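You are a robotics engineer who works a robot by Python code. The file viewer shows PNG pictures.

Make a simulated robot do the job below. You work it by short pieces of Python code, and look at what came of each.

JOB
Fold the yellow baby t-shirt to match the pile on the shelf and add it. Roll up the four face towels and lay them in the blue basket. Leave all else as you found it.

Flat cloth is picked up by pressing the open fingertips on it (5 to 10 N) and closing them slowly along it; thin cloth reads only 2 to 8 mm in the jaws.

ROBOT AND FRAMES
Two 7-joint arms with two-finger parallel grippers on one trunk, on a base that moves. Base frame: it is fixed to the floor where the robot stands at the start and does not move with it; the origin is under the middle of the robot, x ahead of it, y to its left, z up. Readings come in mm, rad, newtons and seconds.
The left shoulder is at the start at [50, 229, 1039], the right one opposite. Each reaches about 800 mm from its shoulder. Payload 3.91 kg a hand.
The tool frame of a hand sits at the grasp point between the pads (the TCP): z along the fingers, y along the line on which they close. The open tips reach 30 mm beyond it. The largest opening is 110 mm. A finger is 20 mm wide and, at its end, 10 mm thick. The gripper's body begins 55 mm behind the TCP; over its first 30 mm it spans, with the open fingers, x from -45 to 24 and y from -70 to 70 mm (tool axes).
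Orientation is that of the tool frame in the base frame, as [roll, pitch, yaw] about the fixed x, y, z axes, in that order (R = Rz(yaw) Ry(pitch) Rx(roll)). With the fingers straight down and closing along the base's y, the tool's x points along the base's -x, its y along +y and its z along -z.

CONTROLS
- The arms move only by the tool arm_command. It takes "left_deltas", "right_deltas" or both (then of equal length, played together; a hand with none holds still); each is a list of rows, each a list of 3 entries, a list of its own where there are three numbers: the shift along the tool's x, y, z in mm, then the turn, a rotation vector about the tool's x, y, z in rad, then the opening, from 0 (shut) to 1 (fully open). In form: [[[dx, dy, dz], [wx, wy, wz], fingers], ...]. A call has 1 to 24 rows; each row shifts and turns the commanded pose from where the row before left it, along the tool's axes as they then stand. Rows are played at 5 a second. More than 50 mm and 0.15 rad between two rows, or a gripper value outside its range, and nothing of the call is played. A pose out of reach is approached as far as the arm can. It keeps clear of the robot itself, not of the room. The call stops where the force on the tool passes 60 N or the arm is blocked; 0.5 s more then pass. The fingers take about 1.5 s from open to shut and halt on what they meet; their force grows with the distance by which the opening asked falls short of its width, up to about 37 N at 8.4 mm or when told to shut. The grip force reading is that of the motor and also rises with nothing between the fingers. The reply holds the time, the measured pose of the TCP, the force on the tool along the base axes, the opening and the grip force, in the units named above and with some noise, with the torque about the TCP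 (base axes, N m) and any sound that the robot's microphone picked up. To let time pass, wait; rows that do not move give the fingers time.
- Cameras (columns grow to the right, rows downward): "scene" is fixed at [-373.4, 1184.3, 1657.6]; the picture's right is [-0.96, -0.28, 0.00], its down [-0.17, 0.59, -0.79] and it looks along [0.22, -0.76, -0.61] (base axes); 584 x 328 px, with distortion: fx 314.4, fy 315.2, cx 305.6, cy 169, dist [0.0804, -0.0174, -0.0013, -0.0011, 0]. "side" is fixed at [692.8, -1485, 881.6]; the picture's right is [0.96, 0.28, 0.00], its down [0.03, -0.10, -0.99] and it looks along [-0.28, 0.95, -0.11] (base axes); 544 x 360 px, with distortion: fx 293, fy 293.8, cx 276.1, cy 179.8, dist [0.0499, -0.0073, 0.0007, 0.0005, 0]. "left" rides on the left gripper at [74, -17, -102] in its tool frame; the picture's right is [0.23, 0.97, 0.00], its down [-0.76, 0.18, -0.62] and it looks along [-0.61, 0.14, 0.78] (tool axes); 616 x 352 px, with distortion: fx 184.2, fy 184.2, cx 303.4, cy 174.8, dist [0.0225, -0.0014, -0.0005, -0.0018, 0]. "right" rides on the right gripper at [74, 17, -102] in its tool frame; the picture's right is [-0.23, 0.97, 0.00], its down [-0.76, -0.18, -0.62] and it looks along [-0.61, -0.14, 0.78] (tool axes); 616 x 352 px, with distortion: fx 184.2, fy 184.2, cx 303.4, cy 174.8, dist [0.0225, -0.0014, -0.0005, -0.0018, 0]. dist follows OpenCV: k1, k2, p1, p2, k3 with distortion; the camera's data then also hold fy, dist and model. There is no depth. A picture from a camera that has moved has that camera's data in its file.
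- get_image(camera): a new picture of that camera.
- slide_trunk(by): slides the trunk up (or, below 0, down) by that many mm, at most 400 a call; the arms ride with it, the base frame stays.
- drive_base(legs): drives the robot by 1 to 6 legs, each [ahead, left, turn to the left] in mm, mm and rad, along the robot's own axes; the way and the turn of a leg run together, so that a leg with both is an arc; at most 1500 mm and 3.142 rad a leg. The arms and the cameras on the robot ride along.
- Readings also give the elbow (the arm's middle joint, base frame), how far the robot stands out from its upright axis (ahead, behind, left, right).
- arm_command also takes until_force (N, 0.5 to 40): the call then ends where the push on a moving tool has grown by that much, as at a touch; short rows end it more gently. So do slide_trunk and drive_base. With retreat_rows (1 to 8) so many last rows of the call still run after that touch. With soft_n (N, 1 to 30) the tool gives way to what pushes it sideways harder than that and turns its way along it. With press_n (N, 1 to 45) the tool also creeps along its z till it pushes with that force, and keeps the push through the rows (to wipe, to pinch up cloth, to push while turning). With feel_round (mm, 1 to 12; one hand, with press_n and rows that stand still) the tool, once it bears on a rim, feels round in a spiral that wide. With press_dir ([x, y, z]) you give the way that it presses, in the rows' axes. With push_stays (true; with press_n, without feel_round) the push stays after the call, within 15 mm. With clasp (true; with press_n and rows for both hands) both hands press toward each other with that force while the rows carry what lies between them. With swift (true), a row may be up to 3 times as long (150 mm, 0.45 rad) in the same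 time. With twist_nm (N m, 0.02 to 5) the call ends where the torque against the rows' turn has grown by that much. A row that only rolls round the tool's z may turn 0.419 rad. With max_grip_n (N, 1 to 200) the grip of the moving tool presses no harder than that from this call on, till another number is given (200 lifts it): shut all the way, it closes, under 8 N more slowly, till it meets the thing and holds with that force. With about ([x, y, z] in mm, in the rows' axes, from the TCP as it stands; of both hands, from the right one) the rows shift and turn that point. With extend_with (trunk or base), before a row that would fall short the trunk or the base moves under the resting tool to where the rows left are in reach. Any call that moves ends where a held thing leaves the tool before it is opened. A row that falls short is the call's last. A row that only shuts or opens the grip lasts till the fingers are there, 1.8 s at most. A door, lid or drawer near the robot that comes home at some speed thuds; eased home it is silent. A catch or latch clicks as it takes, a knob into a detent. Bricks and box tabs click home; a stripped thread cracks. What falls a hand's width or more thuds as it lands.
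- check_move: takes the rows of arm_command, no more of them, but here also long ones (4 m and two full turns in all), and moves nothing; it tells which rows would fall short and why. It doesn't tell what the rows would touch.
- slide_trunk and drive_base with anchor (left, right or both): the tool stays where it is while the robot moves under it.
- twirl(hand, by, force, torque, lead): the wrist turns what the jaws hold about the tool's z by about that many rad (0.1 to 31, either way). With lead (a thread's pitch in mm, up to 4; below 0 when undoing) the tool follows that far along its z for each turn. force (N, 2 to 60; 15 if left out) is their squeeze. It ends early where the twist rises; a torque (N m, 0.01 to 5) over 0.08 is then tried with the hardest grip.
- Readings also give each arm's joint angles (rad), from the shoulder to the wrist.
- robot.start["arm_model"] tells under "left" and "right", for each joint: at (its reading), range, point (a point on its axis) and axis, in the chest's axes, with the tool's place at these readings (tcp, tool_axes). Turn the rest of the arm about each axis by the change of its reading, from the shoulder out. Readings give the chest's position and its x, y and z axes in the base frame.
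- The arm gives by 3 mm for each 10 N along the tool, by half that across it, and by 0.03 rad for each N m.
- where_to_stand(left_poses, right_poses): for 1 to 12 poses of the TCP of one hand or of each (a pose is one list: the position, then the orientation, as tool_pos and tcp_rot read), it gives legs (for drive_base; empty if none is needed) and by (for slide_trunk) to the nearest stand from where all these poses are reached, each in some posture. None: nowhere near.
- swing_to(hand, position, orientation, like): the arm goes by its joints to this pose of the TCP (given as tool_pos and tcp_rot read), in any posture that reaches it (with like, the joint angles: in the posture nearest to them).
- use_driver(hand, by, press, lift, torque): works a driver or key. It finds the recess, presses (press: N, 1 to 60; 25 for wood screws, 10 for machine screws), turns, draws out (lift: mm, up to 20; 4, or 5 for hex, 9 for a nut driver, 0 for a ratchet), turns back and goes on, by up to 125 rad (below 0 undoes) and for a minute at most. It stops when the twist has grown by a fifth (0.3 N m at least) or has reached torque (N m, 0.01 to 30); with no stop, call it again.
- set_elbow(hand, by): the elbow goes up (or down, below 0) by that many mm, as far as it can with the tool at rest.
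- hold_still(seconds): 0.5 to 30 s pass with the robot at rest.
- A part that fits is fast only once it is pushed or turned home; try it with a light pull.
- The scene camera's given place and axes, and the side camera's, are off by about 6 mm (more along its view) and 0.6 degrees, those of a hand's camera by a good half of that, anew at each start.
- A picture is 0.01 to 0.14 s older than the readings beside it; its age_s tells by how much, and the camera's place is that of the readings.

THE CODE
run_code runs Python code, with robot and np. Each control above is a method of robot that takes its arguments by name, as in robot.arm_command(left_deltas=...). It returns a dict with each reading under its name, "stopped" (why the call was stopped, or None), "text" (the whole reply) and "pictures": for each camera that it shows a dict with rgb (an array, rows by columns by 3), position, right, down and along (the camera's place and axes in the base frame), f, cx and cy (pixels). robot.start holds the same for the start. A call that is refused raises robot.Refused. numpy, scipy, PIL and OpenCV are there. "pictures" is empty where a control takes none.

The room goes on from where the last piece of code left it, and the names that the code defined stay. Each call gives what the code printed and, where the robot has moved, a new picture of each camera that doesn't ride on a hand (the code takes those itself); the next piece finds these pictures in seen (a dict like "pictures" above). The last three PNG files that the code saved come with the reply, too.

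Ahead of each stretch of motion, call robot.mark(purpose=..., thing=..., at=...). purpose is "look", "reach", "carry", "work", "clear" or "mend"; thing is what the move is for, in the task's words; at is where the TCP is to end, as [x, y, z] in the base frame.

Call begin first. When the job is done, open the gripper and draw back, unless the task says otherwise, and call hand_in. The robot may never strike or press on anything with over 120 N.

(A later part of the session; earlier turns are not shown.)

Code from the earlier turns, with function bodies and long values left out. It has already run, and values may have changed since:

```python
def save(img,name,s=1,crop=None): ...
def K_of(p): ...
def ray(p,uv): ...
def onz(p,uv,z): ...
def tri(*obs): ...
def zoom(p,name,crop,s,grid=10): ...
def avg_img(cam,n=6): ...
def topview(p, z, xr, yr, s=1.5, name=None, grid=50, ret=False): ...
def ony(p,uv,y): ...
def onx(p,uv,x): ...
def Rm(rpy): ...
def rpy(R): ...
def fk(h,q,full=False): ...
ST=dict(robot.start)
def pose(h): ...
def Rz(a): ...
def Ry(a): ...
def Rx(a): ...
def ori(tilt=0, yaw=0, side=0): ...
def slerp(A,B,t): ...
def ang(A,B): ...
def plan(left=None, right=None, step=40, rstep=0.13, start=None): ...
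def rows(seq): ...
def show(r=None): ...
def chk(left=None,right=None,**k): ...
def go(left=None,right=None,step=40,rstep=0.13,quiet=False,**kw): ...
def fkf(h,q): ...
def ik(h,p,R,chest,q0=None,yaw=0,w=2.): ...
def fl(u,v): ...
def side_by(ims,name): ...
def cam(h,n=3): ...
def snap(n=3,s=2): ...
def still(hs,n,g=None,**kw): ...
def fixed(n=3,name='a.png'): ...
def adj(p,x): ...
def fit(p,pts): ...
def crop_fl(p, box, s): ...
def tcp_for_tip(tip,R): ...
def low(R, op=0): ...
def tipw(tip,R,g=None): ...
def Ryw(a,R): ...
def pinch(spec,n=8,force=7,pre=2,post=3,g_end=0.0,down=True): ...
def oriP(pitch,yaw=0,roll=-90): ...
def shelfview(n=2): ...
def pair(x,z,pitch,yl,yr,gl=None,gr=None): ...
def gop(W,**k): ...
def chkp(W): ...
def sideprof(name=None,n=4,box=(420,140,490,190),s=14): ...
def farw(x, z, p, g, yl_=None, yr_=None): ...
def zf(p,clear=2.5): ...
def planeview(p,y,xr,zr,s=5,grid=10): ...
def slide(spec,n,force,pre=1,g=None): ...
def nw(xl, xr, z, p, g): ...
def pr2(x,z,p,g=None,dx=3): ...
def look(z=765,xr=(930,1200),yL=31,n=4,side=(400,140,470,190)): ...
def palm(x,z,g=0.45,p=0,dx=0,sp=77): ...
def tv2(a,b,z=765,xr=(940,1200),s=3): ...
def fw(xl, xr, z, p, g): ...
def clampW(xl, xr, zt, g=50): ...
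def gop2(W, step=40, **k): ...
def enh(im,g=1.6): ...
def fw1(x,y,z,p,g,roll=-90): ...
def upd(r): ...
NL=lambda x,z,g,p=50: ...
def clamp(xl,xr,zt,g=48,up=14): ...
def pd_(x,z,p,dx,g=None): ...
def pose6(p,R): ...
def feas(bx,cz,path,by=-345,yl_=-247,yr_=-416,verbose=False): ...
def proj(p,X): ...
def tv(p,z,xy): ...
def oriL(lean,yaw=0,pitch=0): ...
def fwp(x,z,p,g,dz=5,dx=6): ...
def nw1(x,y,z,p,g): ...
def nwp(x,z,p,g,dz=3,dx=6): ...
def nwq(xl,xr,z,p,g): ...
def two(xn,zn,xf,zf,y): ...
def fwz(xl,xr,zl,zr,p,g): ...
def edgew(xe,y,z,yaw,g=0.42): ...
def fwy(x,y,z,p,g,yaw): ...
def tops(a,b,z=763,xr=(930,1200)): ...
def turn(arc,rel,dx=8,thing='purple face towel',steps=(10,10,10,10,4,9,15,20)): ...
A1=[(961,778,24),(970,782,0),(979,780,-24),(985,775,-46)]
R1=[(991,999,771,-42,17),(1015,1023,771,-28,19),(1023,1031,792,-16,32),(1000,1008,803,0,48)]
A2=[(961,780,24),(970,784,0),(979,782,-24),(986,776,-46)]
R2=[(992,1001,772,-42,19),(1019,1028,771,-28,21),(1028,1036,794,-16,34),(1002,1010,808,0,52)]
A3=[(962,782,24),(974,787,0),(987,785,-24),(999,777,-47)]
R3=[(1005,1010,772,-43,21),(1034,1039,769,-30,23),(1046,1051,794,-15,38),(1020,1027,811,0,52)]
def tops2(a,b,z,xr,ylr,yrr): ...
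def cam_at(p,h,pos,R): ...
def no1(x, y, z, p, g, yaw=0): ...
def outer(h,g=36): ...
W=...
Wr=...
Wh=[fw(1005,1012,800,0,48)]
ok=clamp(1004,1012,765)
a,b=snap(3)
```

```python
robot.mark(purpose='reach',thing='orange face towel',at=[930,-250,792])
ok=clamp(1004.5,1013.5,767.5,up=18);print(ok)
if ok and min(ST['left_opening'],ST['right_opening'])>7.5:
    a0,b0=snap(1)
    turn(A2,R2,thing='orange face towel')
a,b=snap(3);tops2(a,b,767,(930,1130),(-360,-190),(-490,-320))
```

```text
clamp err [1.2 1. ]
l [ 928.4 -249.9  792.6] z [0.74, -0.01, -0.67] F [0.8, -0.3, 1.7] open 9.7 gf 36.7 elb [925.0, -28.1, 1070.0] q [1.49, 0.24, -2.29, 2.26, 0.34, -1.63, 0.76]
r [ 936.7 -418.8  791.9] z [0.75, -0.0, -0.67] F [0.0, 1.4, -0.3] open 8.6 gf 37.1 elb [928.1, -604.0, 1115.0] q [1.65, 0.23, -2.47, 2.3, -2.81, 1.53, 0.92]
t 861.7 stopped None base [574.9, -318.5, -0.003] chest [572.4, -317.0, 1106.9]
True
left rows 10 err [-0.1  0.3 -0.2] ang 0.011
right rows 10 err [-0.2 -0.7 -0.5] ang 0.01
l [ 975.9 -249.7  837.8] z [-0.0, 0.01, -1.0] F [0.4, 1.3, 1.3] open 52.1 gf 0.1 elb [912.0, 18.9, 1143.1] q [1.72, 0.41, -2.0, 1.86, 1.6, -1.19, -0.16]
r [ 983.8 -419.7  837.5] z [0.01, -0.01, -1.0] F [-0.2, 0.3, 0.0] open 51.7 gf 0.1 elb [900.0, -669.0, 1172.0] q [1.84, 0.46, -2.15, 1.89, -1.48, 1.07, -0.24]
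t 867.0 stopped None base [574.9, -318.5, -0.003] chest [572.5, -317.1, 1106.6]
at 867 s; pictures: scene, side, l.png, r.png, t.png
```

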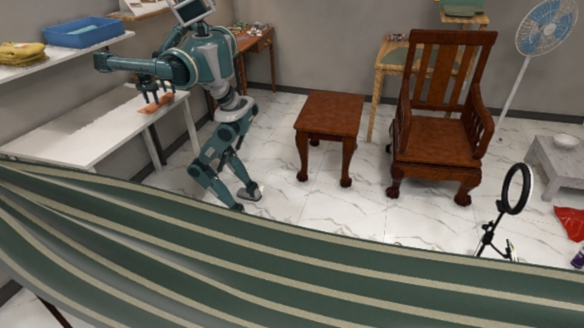

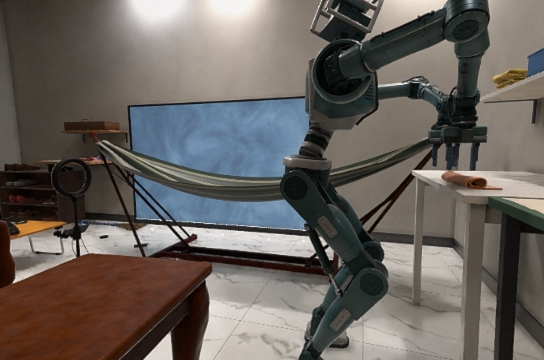

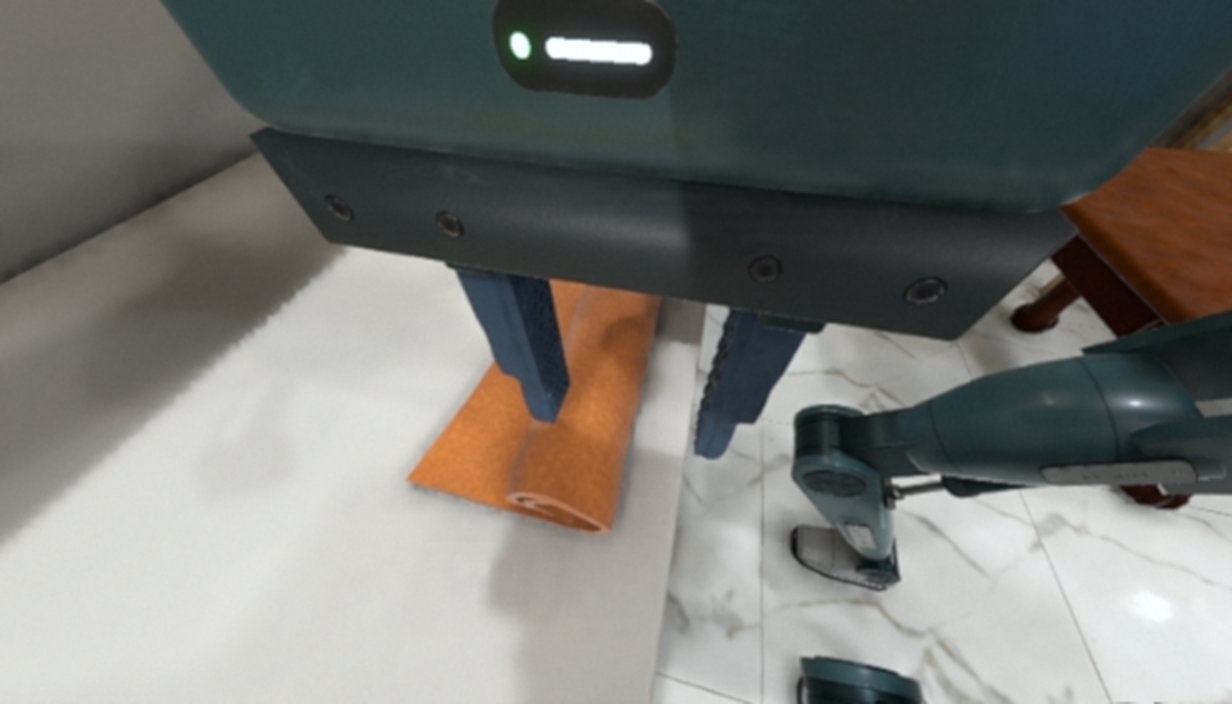

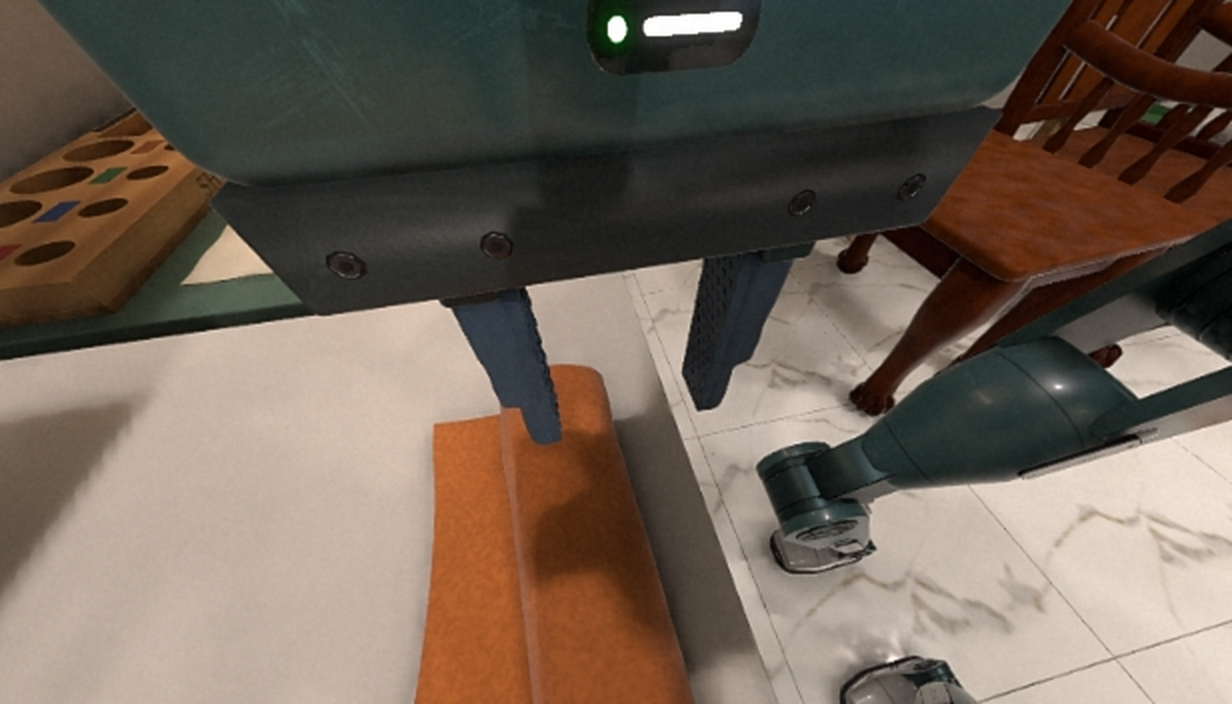

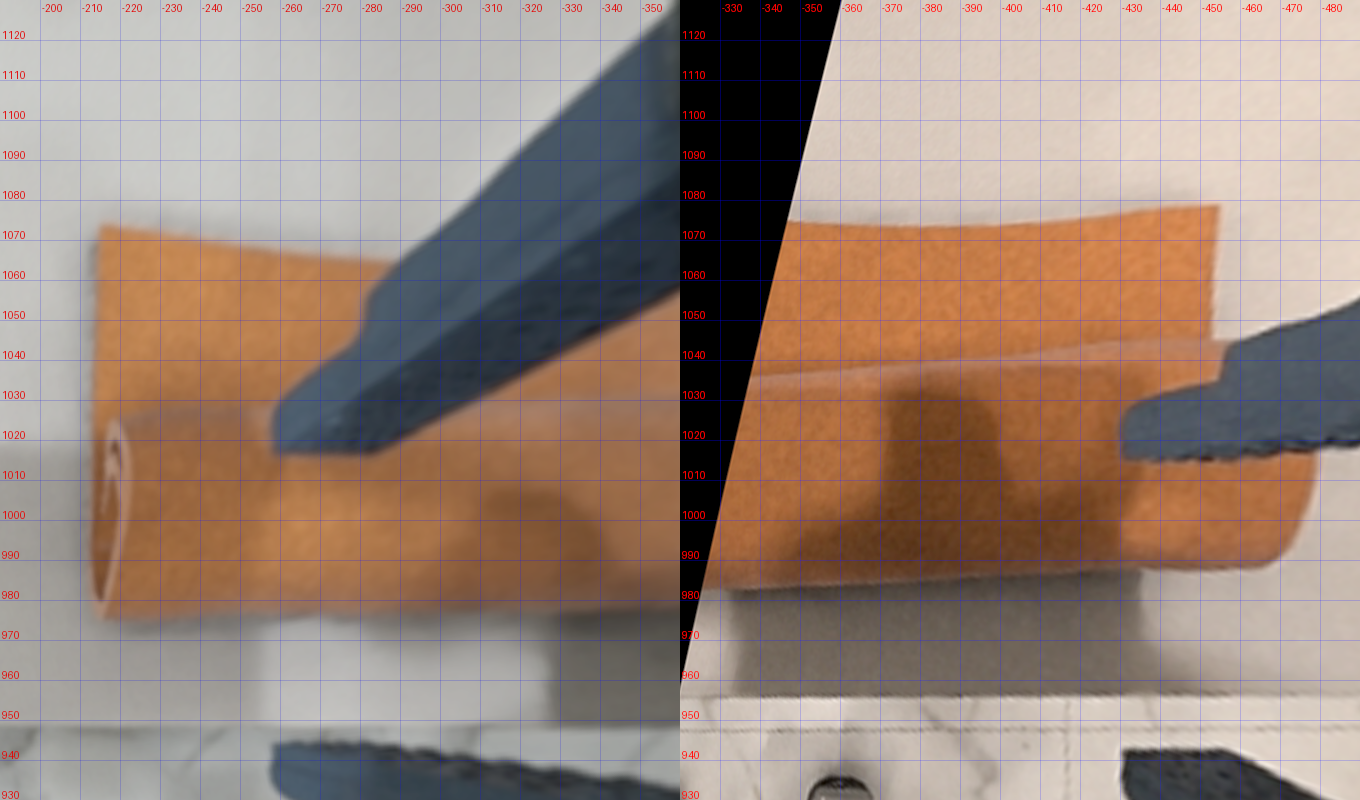

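```python
robot.mark(purpose='reach',thing='orange face towel',at=[930,-250,795])
ok=clamp(1009,1020,769.5,g=52,up=24);print(ok)
if ok and min(ST['left_opening'],ST['right_opening'])>8:
    turn(A3,R3,dx=6,thing='orange face towel')
a,b=snap(4);tops2(a,b,770,(930,1110),(-360,-190),(-490,-320))
D=avg_img('side',8)
side_by([enh(crop_fl(a,(460,440,660,580),7),1.3),enh(planeview(D,-463,(960,1090),(740,810),s=6,grid=10),1.6)],'s.png')
```

```text
clamp err [1.1 0.6]
l [ 930.4 -249.4  793.7] z [0.74, -0.0, -0.67] F [0.4, 0.5, 1.5] open 11.4 gf 37.2 elb [928.0, -36.2, 1083.0] q [1.54, 0.22, -2.32, 2.26, 0.37, -1.61, 0.81]
r [ 937.6 -418.3  794.4] z [0.74, 0.0, -0.67] F [-0.2, 0.8, -0.1] open 8.8 gf 35.0 elb [926.0, -611.9, 1113.1] q [1.64, 0.26, -2.44, 2.31, -2.8, 1.52, 0.89]
t 871.7 stopped None base [574.9, -318.5, -0.003] chest [572.5, -317.0, 1107.0]
True
left rows 10 err [-0.2  0.7  0.8] ang 0.01
right rows 10 err [ 0.7 -0.5 -1.4] ang 0.003
l [ 993.8 -249.3  841.8] z [-0.01, -0.01, -1.0] F [-0.2, 0.9, 1.5] open 51.9 gf 0.1 elb [912.0, 14.0, 1153.0] q [1.76, 0.39, -2.04, 1.79, 1.67, -1.14, -0.23]
r [1001.7 -419.5  839.6] z [-0.0, 0.0, -1.0] F [0.0, 0.2, 0.5] open 51.9 gf 0.0 elb [902.0, -661.1, 1179.2] q [1.86, 0.43, -2.19, 1.82, -1.4, 1.04, -0.32]
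t 877.2 stopped None base [574.9, -318.5, -0.003] chest [572.8, -317.4, 1107.1]
at 877 s; pictures: scene, side, r.png, t.png, s.png
```

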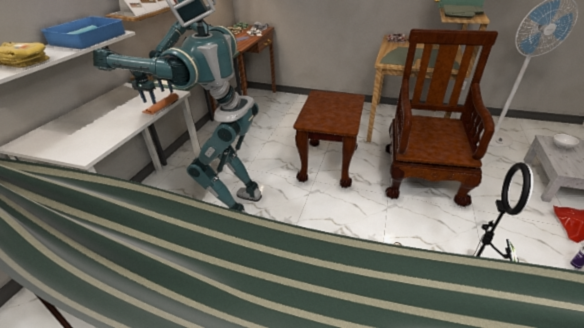

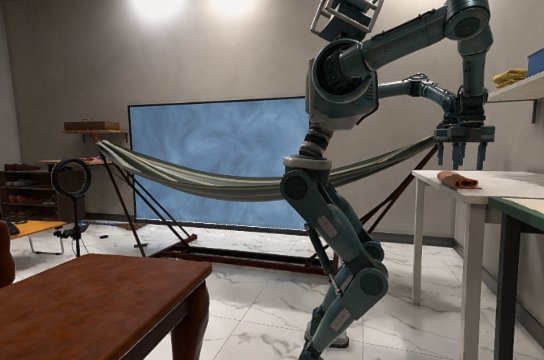

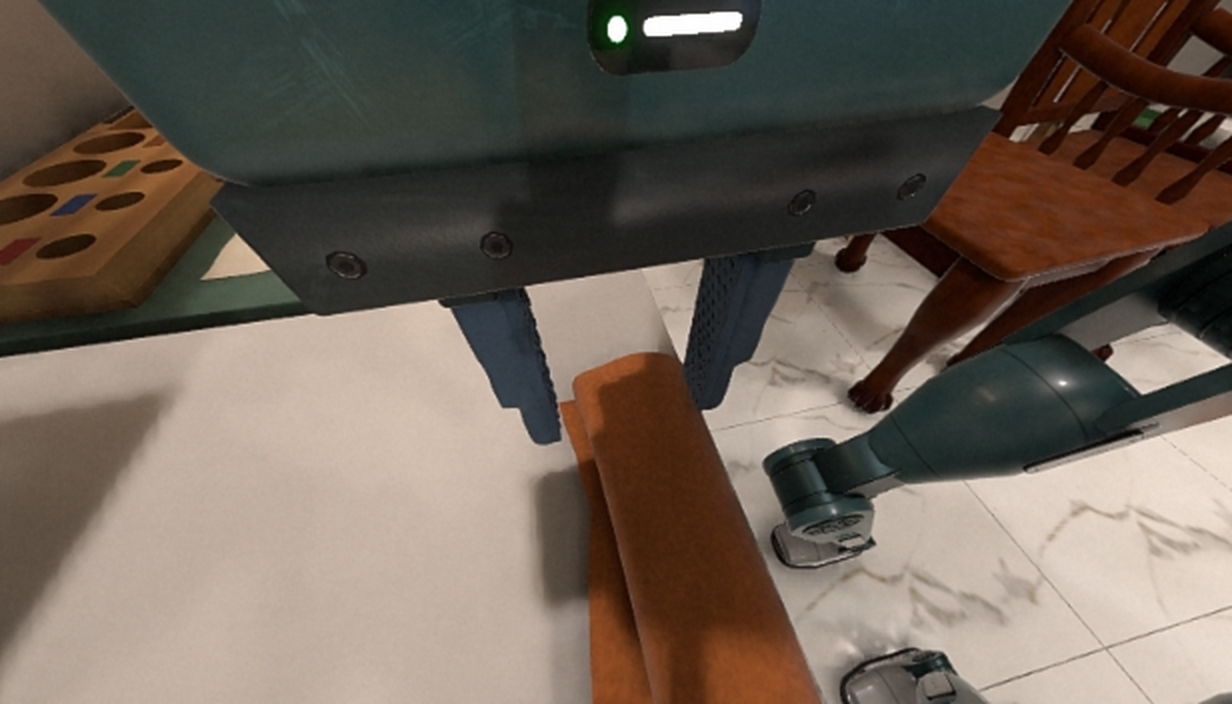

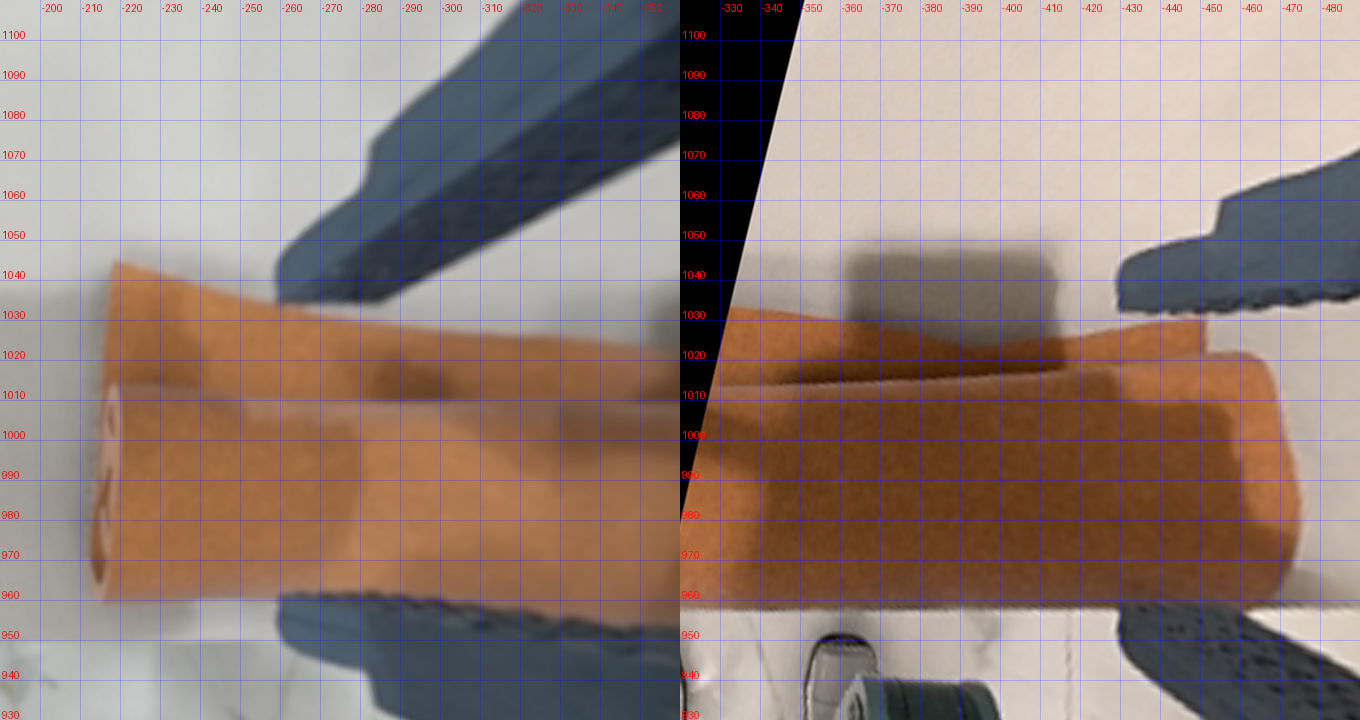

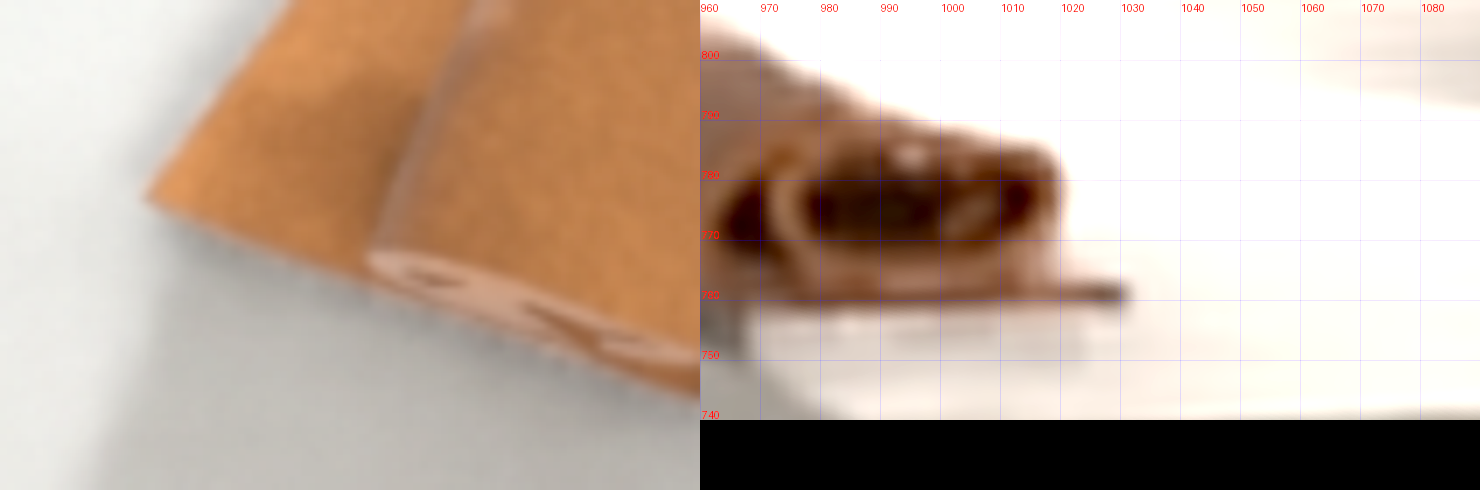

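```python
a,b=snap(12)
D=avg_img('side',16)
side_by([enh(crop_fl(a,(490,470,710,570),8),1.2),enh(planeview(D,-463,(935,1045),(745,805),s=6,grid=10),1.5)],'s.png')
enh(planeview(a,-215,(940,1060),(740,800),s=9,grid=10),1.3).save('t.png')
```

```text
at 877 s; pictures: r.png, s.png, t.png
```

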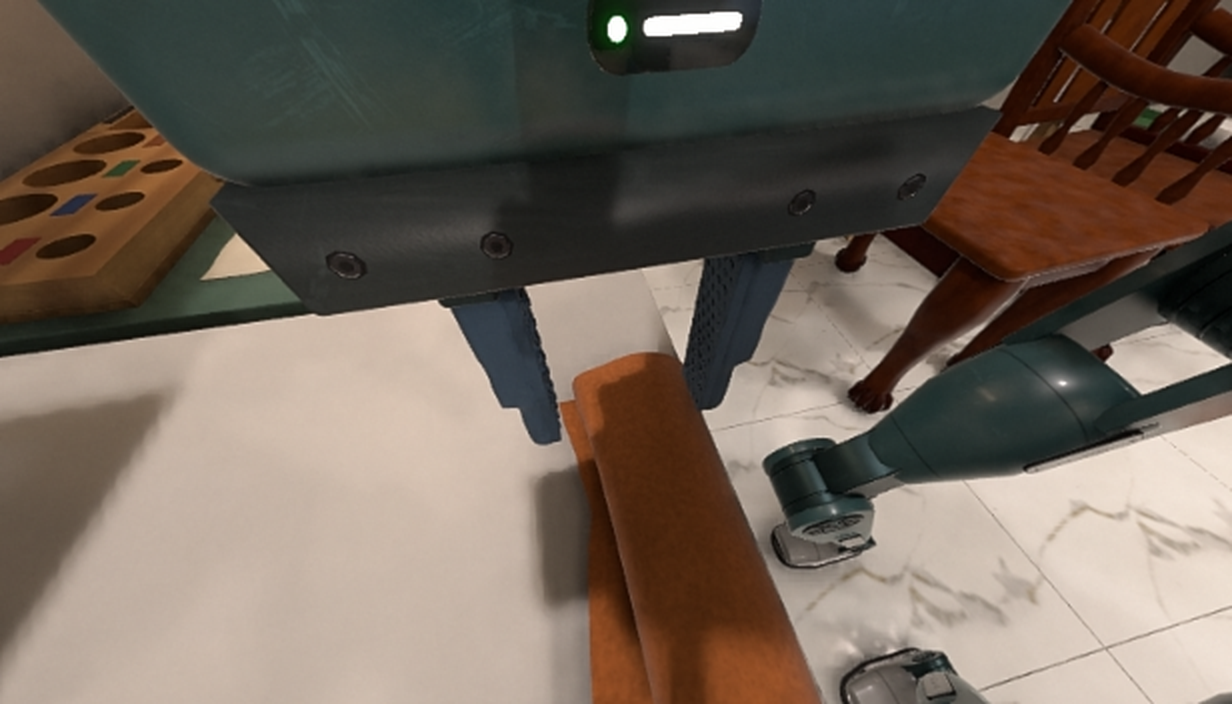

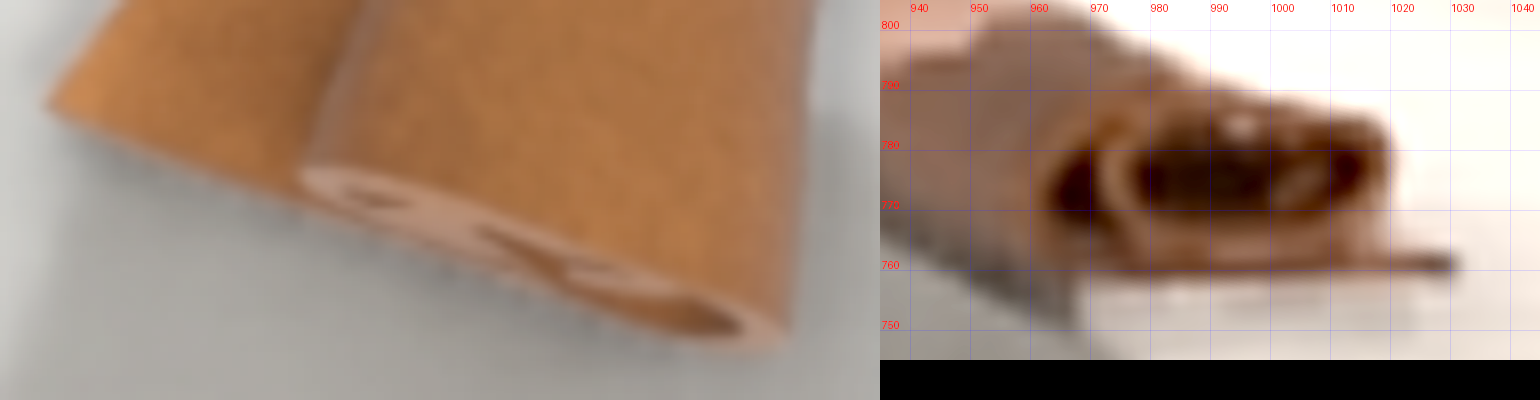

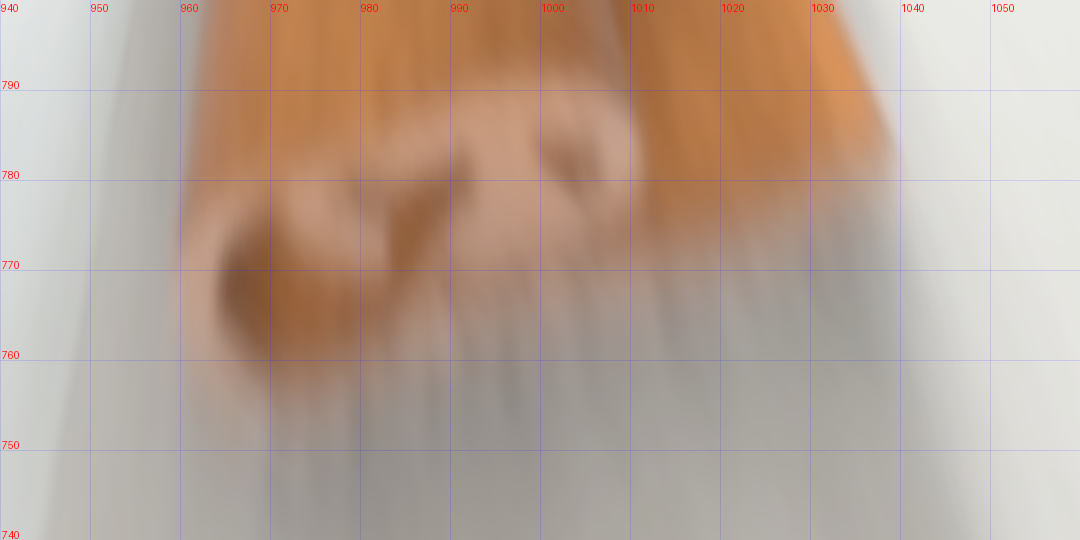

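```python
robot.mark(purpose='reach',thing='orange face towel',at=[930,-250,795])
ok=clamp(992,992,770,g=54,up=26);print(ok)
a,b=snap(4)
D=avg_img('side',8)
side_by([enh(crop_fl(a,(520,400,720,580),7),1.3),enh(planeview(D,-463,(900,1030),(735,815),s=6,grid=10),1.6)],'t.png')
```

```text
clamp err [1.1 0.7]
l [ 930.6 -249.3  794.7] z [0.75, -0.0, -0.67] F [0.7, 0.2, 1.2] open 11.0 gf 34.2 elb [929.1, -40.9, 1086.9] q [1.55, 0.2, -2.33, 2.26, 0.38, -1.61, 0.83]
r [ 937.3 -418.5  795.2] z [0.74, 0.0, -0.67] F [0.3, 0.7, -0.2] open 8.6 gf 35.6 elb [926.0, -613.1, 1112.8] q [1.64, 0.26, -2.44, 2.31, -2.81, 1.52, 0.89]
t 882.1 stopped None base [574.9, -318.5, -0.003] chest [572.5, -317.1, 1106.2]
True
at 882 s; pictures: scene, side, l.png, r.png, t.png
```

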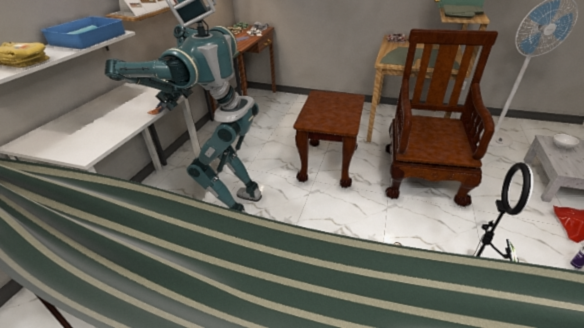

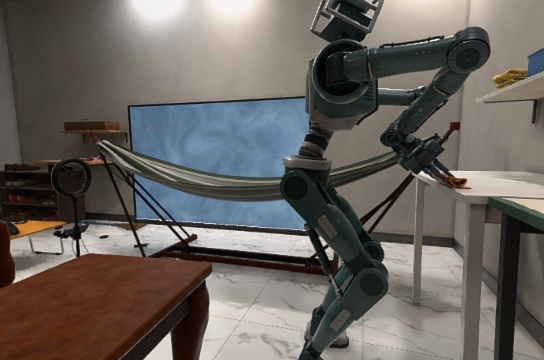

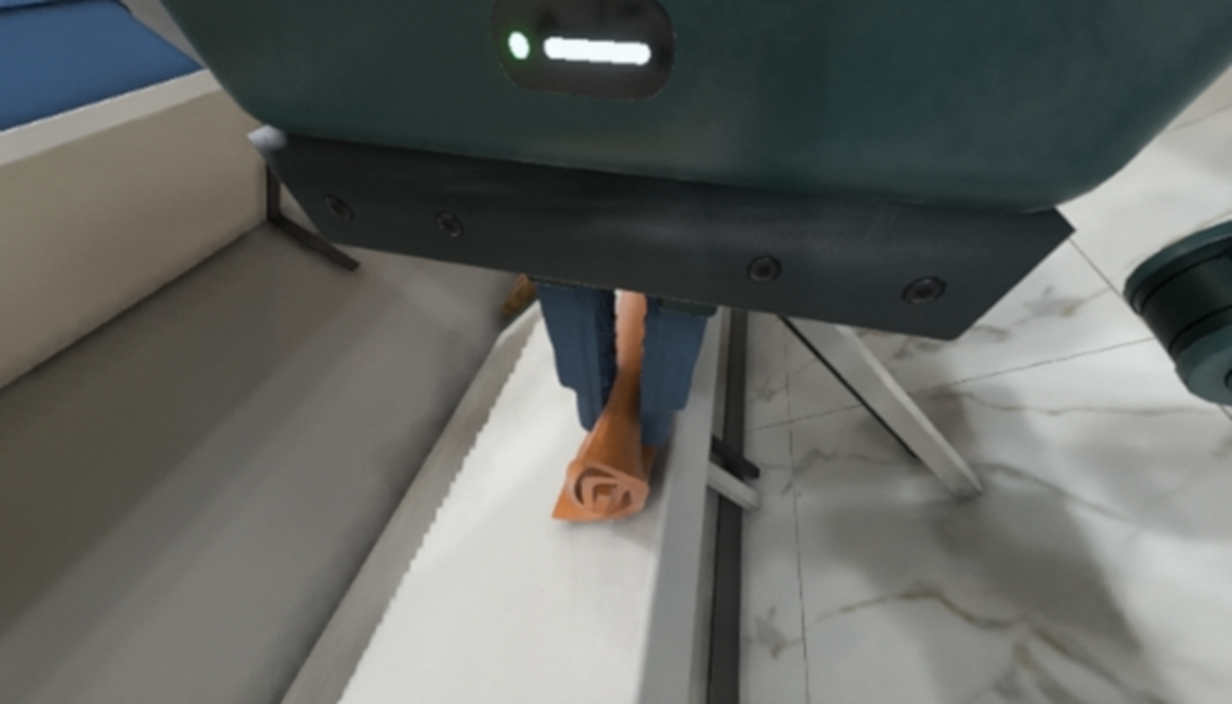

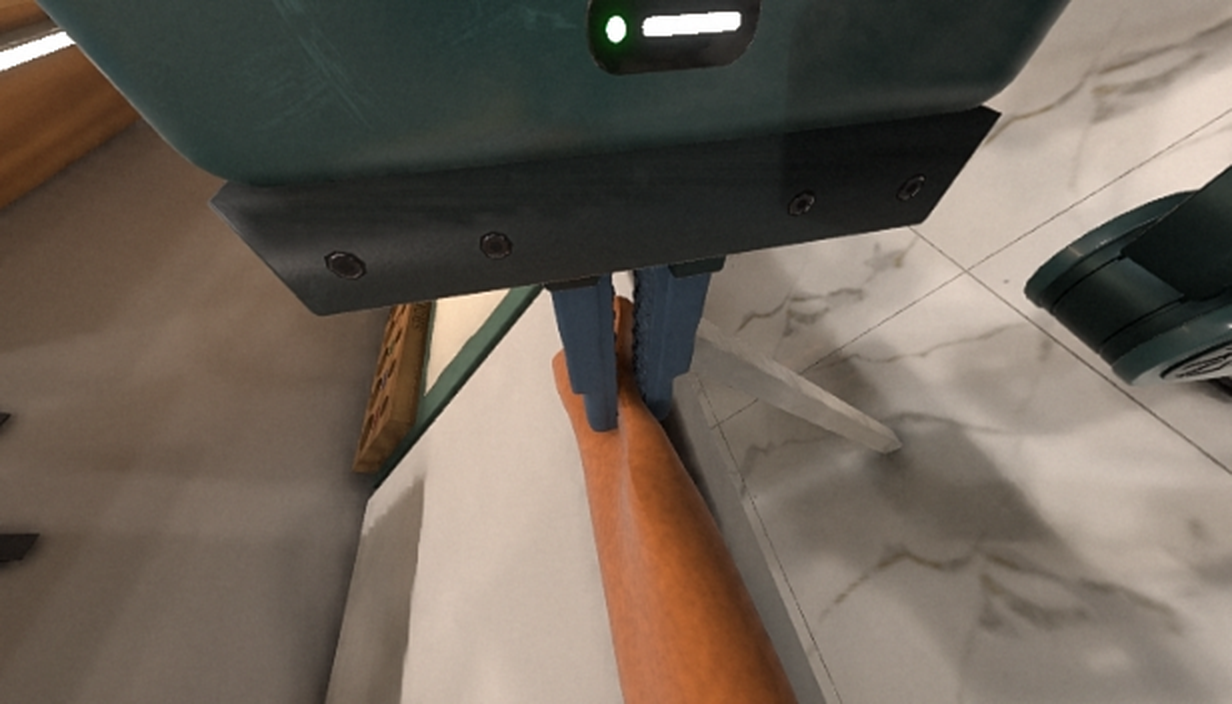

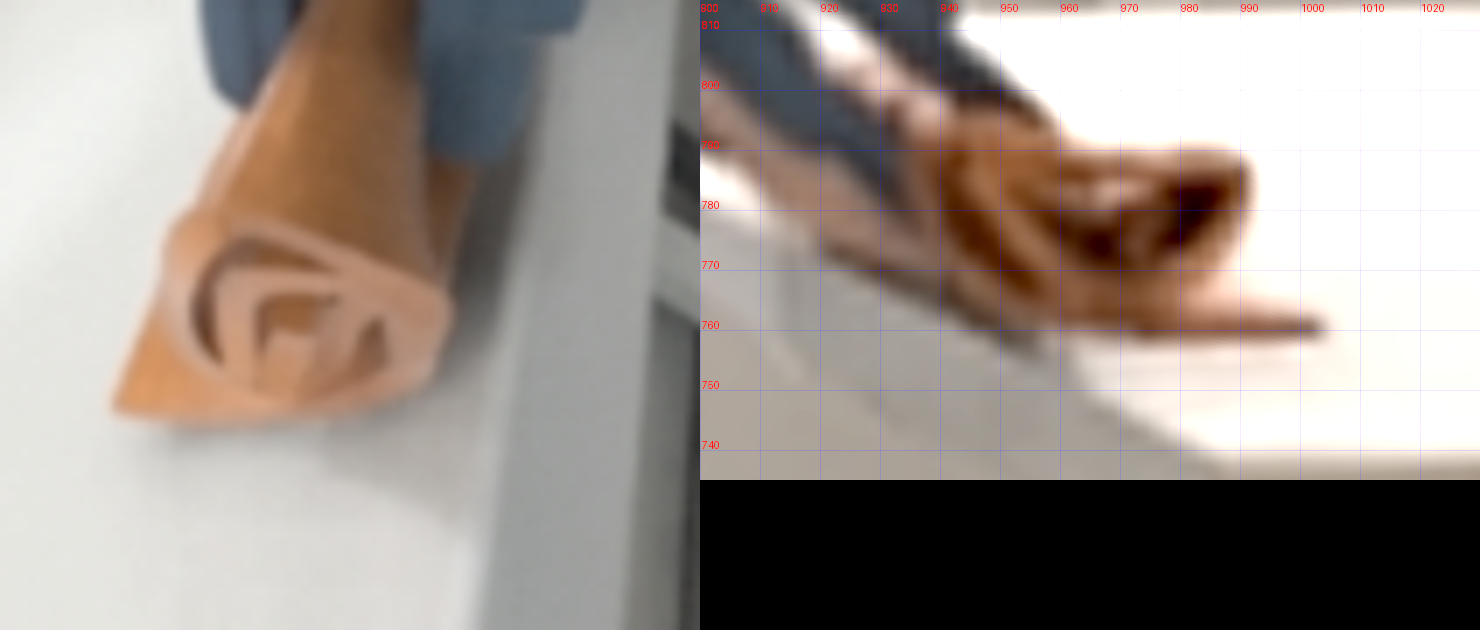

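```python
robot.mark(purpose='carry',thing='orange face towel',at=[1345,-245,1200])
W=[pr2(960,795,46,0,7),pr2(990,900,44,0,7),pr2(1030,1165,40,0,7)]
gop(W,step=[10,28,40],quiet=True)
print(ST['left_opening'],ST['right_opening'])
assert min(ST['left_opening'],ST['right_opening'])>5
upd(robot.slide_trunk(by=130))
upd(robot.drive_base(legs=[[167,0,0]]));show()
yl,yr=-244,-413
W=[pr2(1290,1287,24,0,7),pr2(1362,1238,16,0,7)]
chkp(W)
if ST['stopped'] is None:
    gop(W,step=[25,20])
a,b=snap(6)
side_by([enh(planeview(a,-213,(1290,1420),(1130,1280),s=5,grid=10),1.3),enh(crop_fl(a,(500,400,740,620),6),1.3)],'t.png')
```

```text
11.0 8.6
l [1176.7 -252.8 1316.5] z [0.64, 0.0, -0.77] F [0.6, 0.5, 1.1] open 11.0 gf 34.5 elb [996.2, 40.0, 1427.0] q [2.32, 0.49, -1.62, 1.9, 1.61, -1.54, -0.17]
r [1183.3 -419.1 1317.3] z [0.65, -0.01, -0.76] F [-0.1, 0.5, -0.4] open 8.6 gf 34.6 elb [949.9, -697.1, 1452.8] q [2.52, 0.57, -1.87, 1.94, -1.43, 1.35, -0.25]
t 890.8 stopped None base [738.7, -318.8, 0.0] chest [738.3, -317.3, 1235.4]
every row is in reach
left rows 10 err [ 0.6 -0.2  0.3] ang 0.009
right rows 10 err [0.3 0.2 0.1] ang 0.005
l [1354.3 -244.2 1267.1] z [0.28, -0.01, -0.96] F [0.5, -1.1, 1.2] open 10.8 gf 33.7 elb [1070.9, -69.1, 1363.8] q [2.0, 0.13, -1.67, 0.81, 1.74, -1.61, -0.89]
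r [1361.  -412.8 1266.9] z [0.28, 0.0, -0.96] F [-0.1, 2.5, 0.1] open 8.4 gf 34.4 elb [1062.0, -571.9, 1380.0] q [2.08, 0.14, -1.86, 0.8, -1.23, 1.54, -0.96]
t 893.9 stopped None base [739.2, -318.8, 0.0] chest [738.5, -317.5, 1235.2]
at 894 s; pictures: scene, side, l.png, r.png, t.png
```

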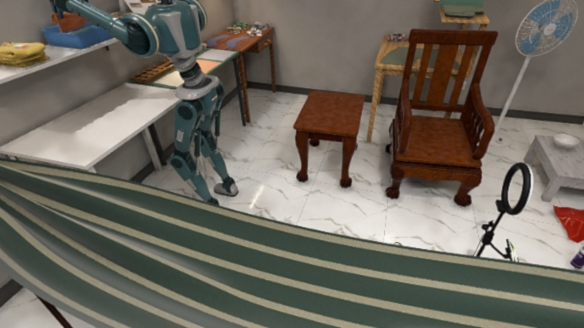

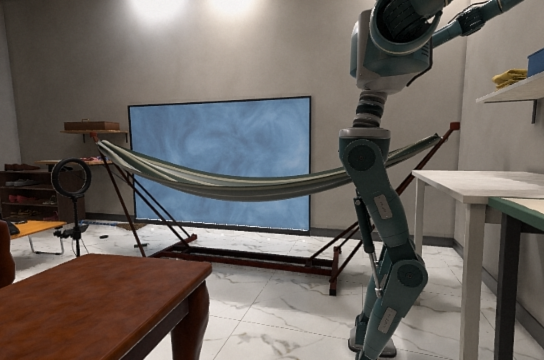

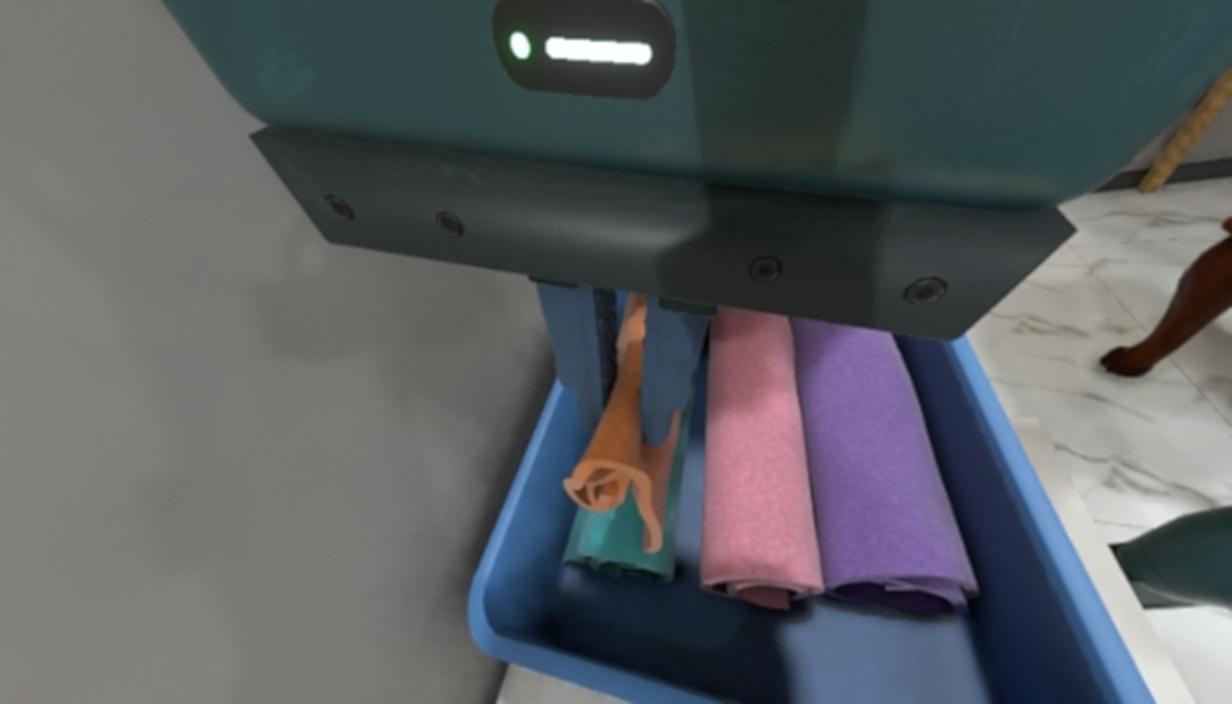

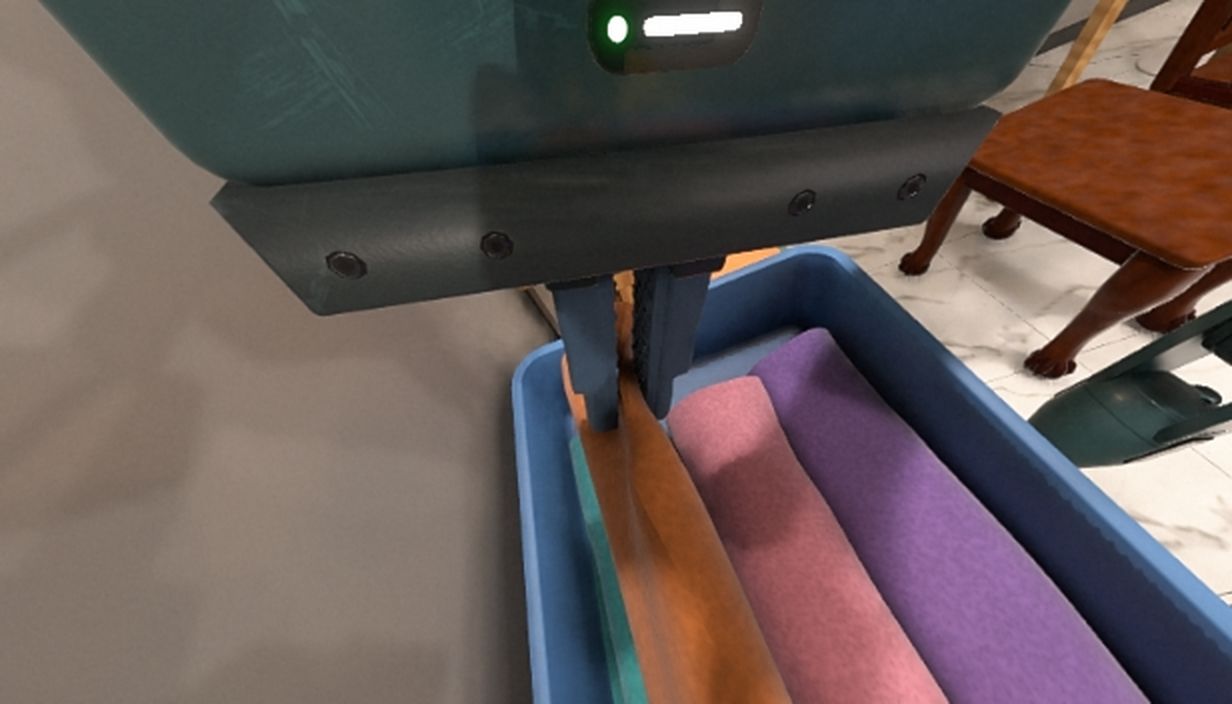

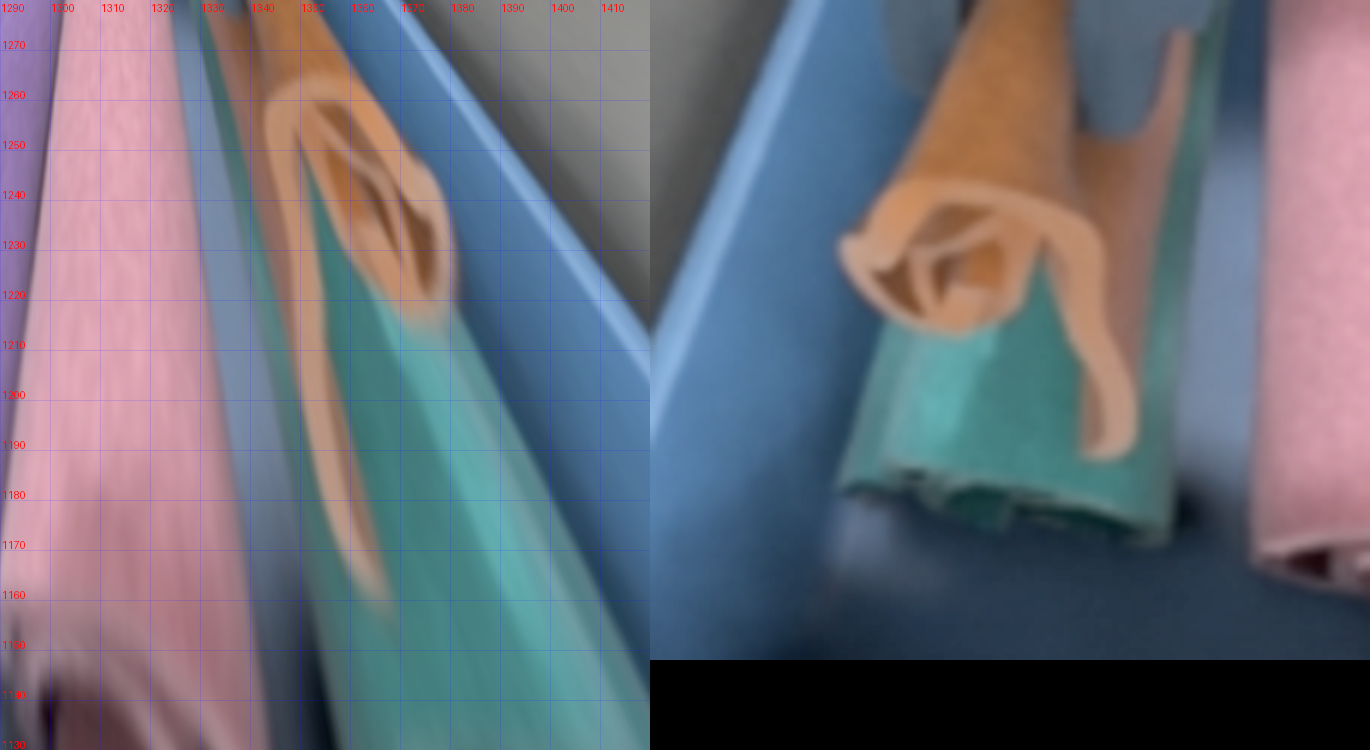

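```python
robot.mark(purpose='carry',thing='orange face towel',at=[1346,-244,1200])
W=[pr2(1376,1224,15,0,7),pr2(1372,1202,11,0,7),pr2(1357,1183,5,0,7),pr2(1347,1172,0,0,7)]
chkp(W)
gop(W,step=[10,8,6,5])
a,b=snap(6)
side_by([enh(crop_fl(a,(460,380,900,620),4.5),1.6),enh(crop_fl(b,(500,280,900,700),2.6),1.9)],'t.png')
```

```text
every row is in reach
left rows 12 err [-0.9  0.3  0.4] ang 0.005
right rows 12 err [-0.3  0.4  0.2] ang 0.003
l [1346.1 -243.7 1202.4] z [0.0, 0.0, -1.0] F [0.2, -1.9, 1.3] open 10.6 gf 33.1 elb [1086.0, -110.1, 1324.0] q [1.87, -0.0, -1.65, 0.53, 1.78, -1.78, -1.02]
r [1353.7 -412.6 1202.2] z [0.0, 0.0, -1.0] F [-0.3, 2.7, 0.2] open 8.4 gf 33.8 elb [1081.9, -529.1, 1333.1] q [1.91, 0.0, -1.86, 0.48, -1.16, 1.74, -1.1]
t 896.8 stopped None base [739.2, -318.8, 0.0] chest [738.2, -317.2, 1235.2]
at 897 s; pictures: scene, side, l.png, r.png, t.png
```

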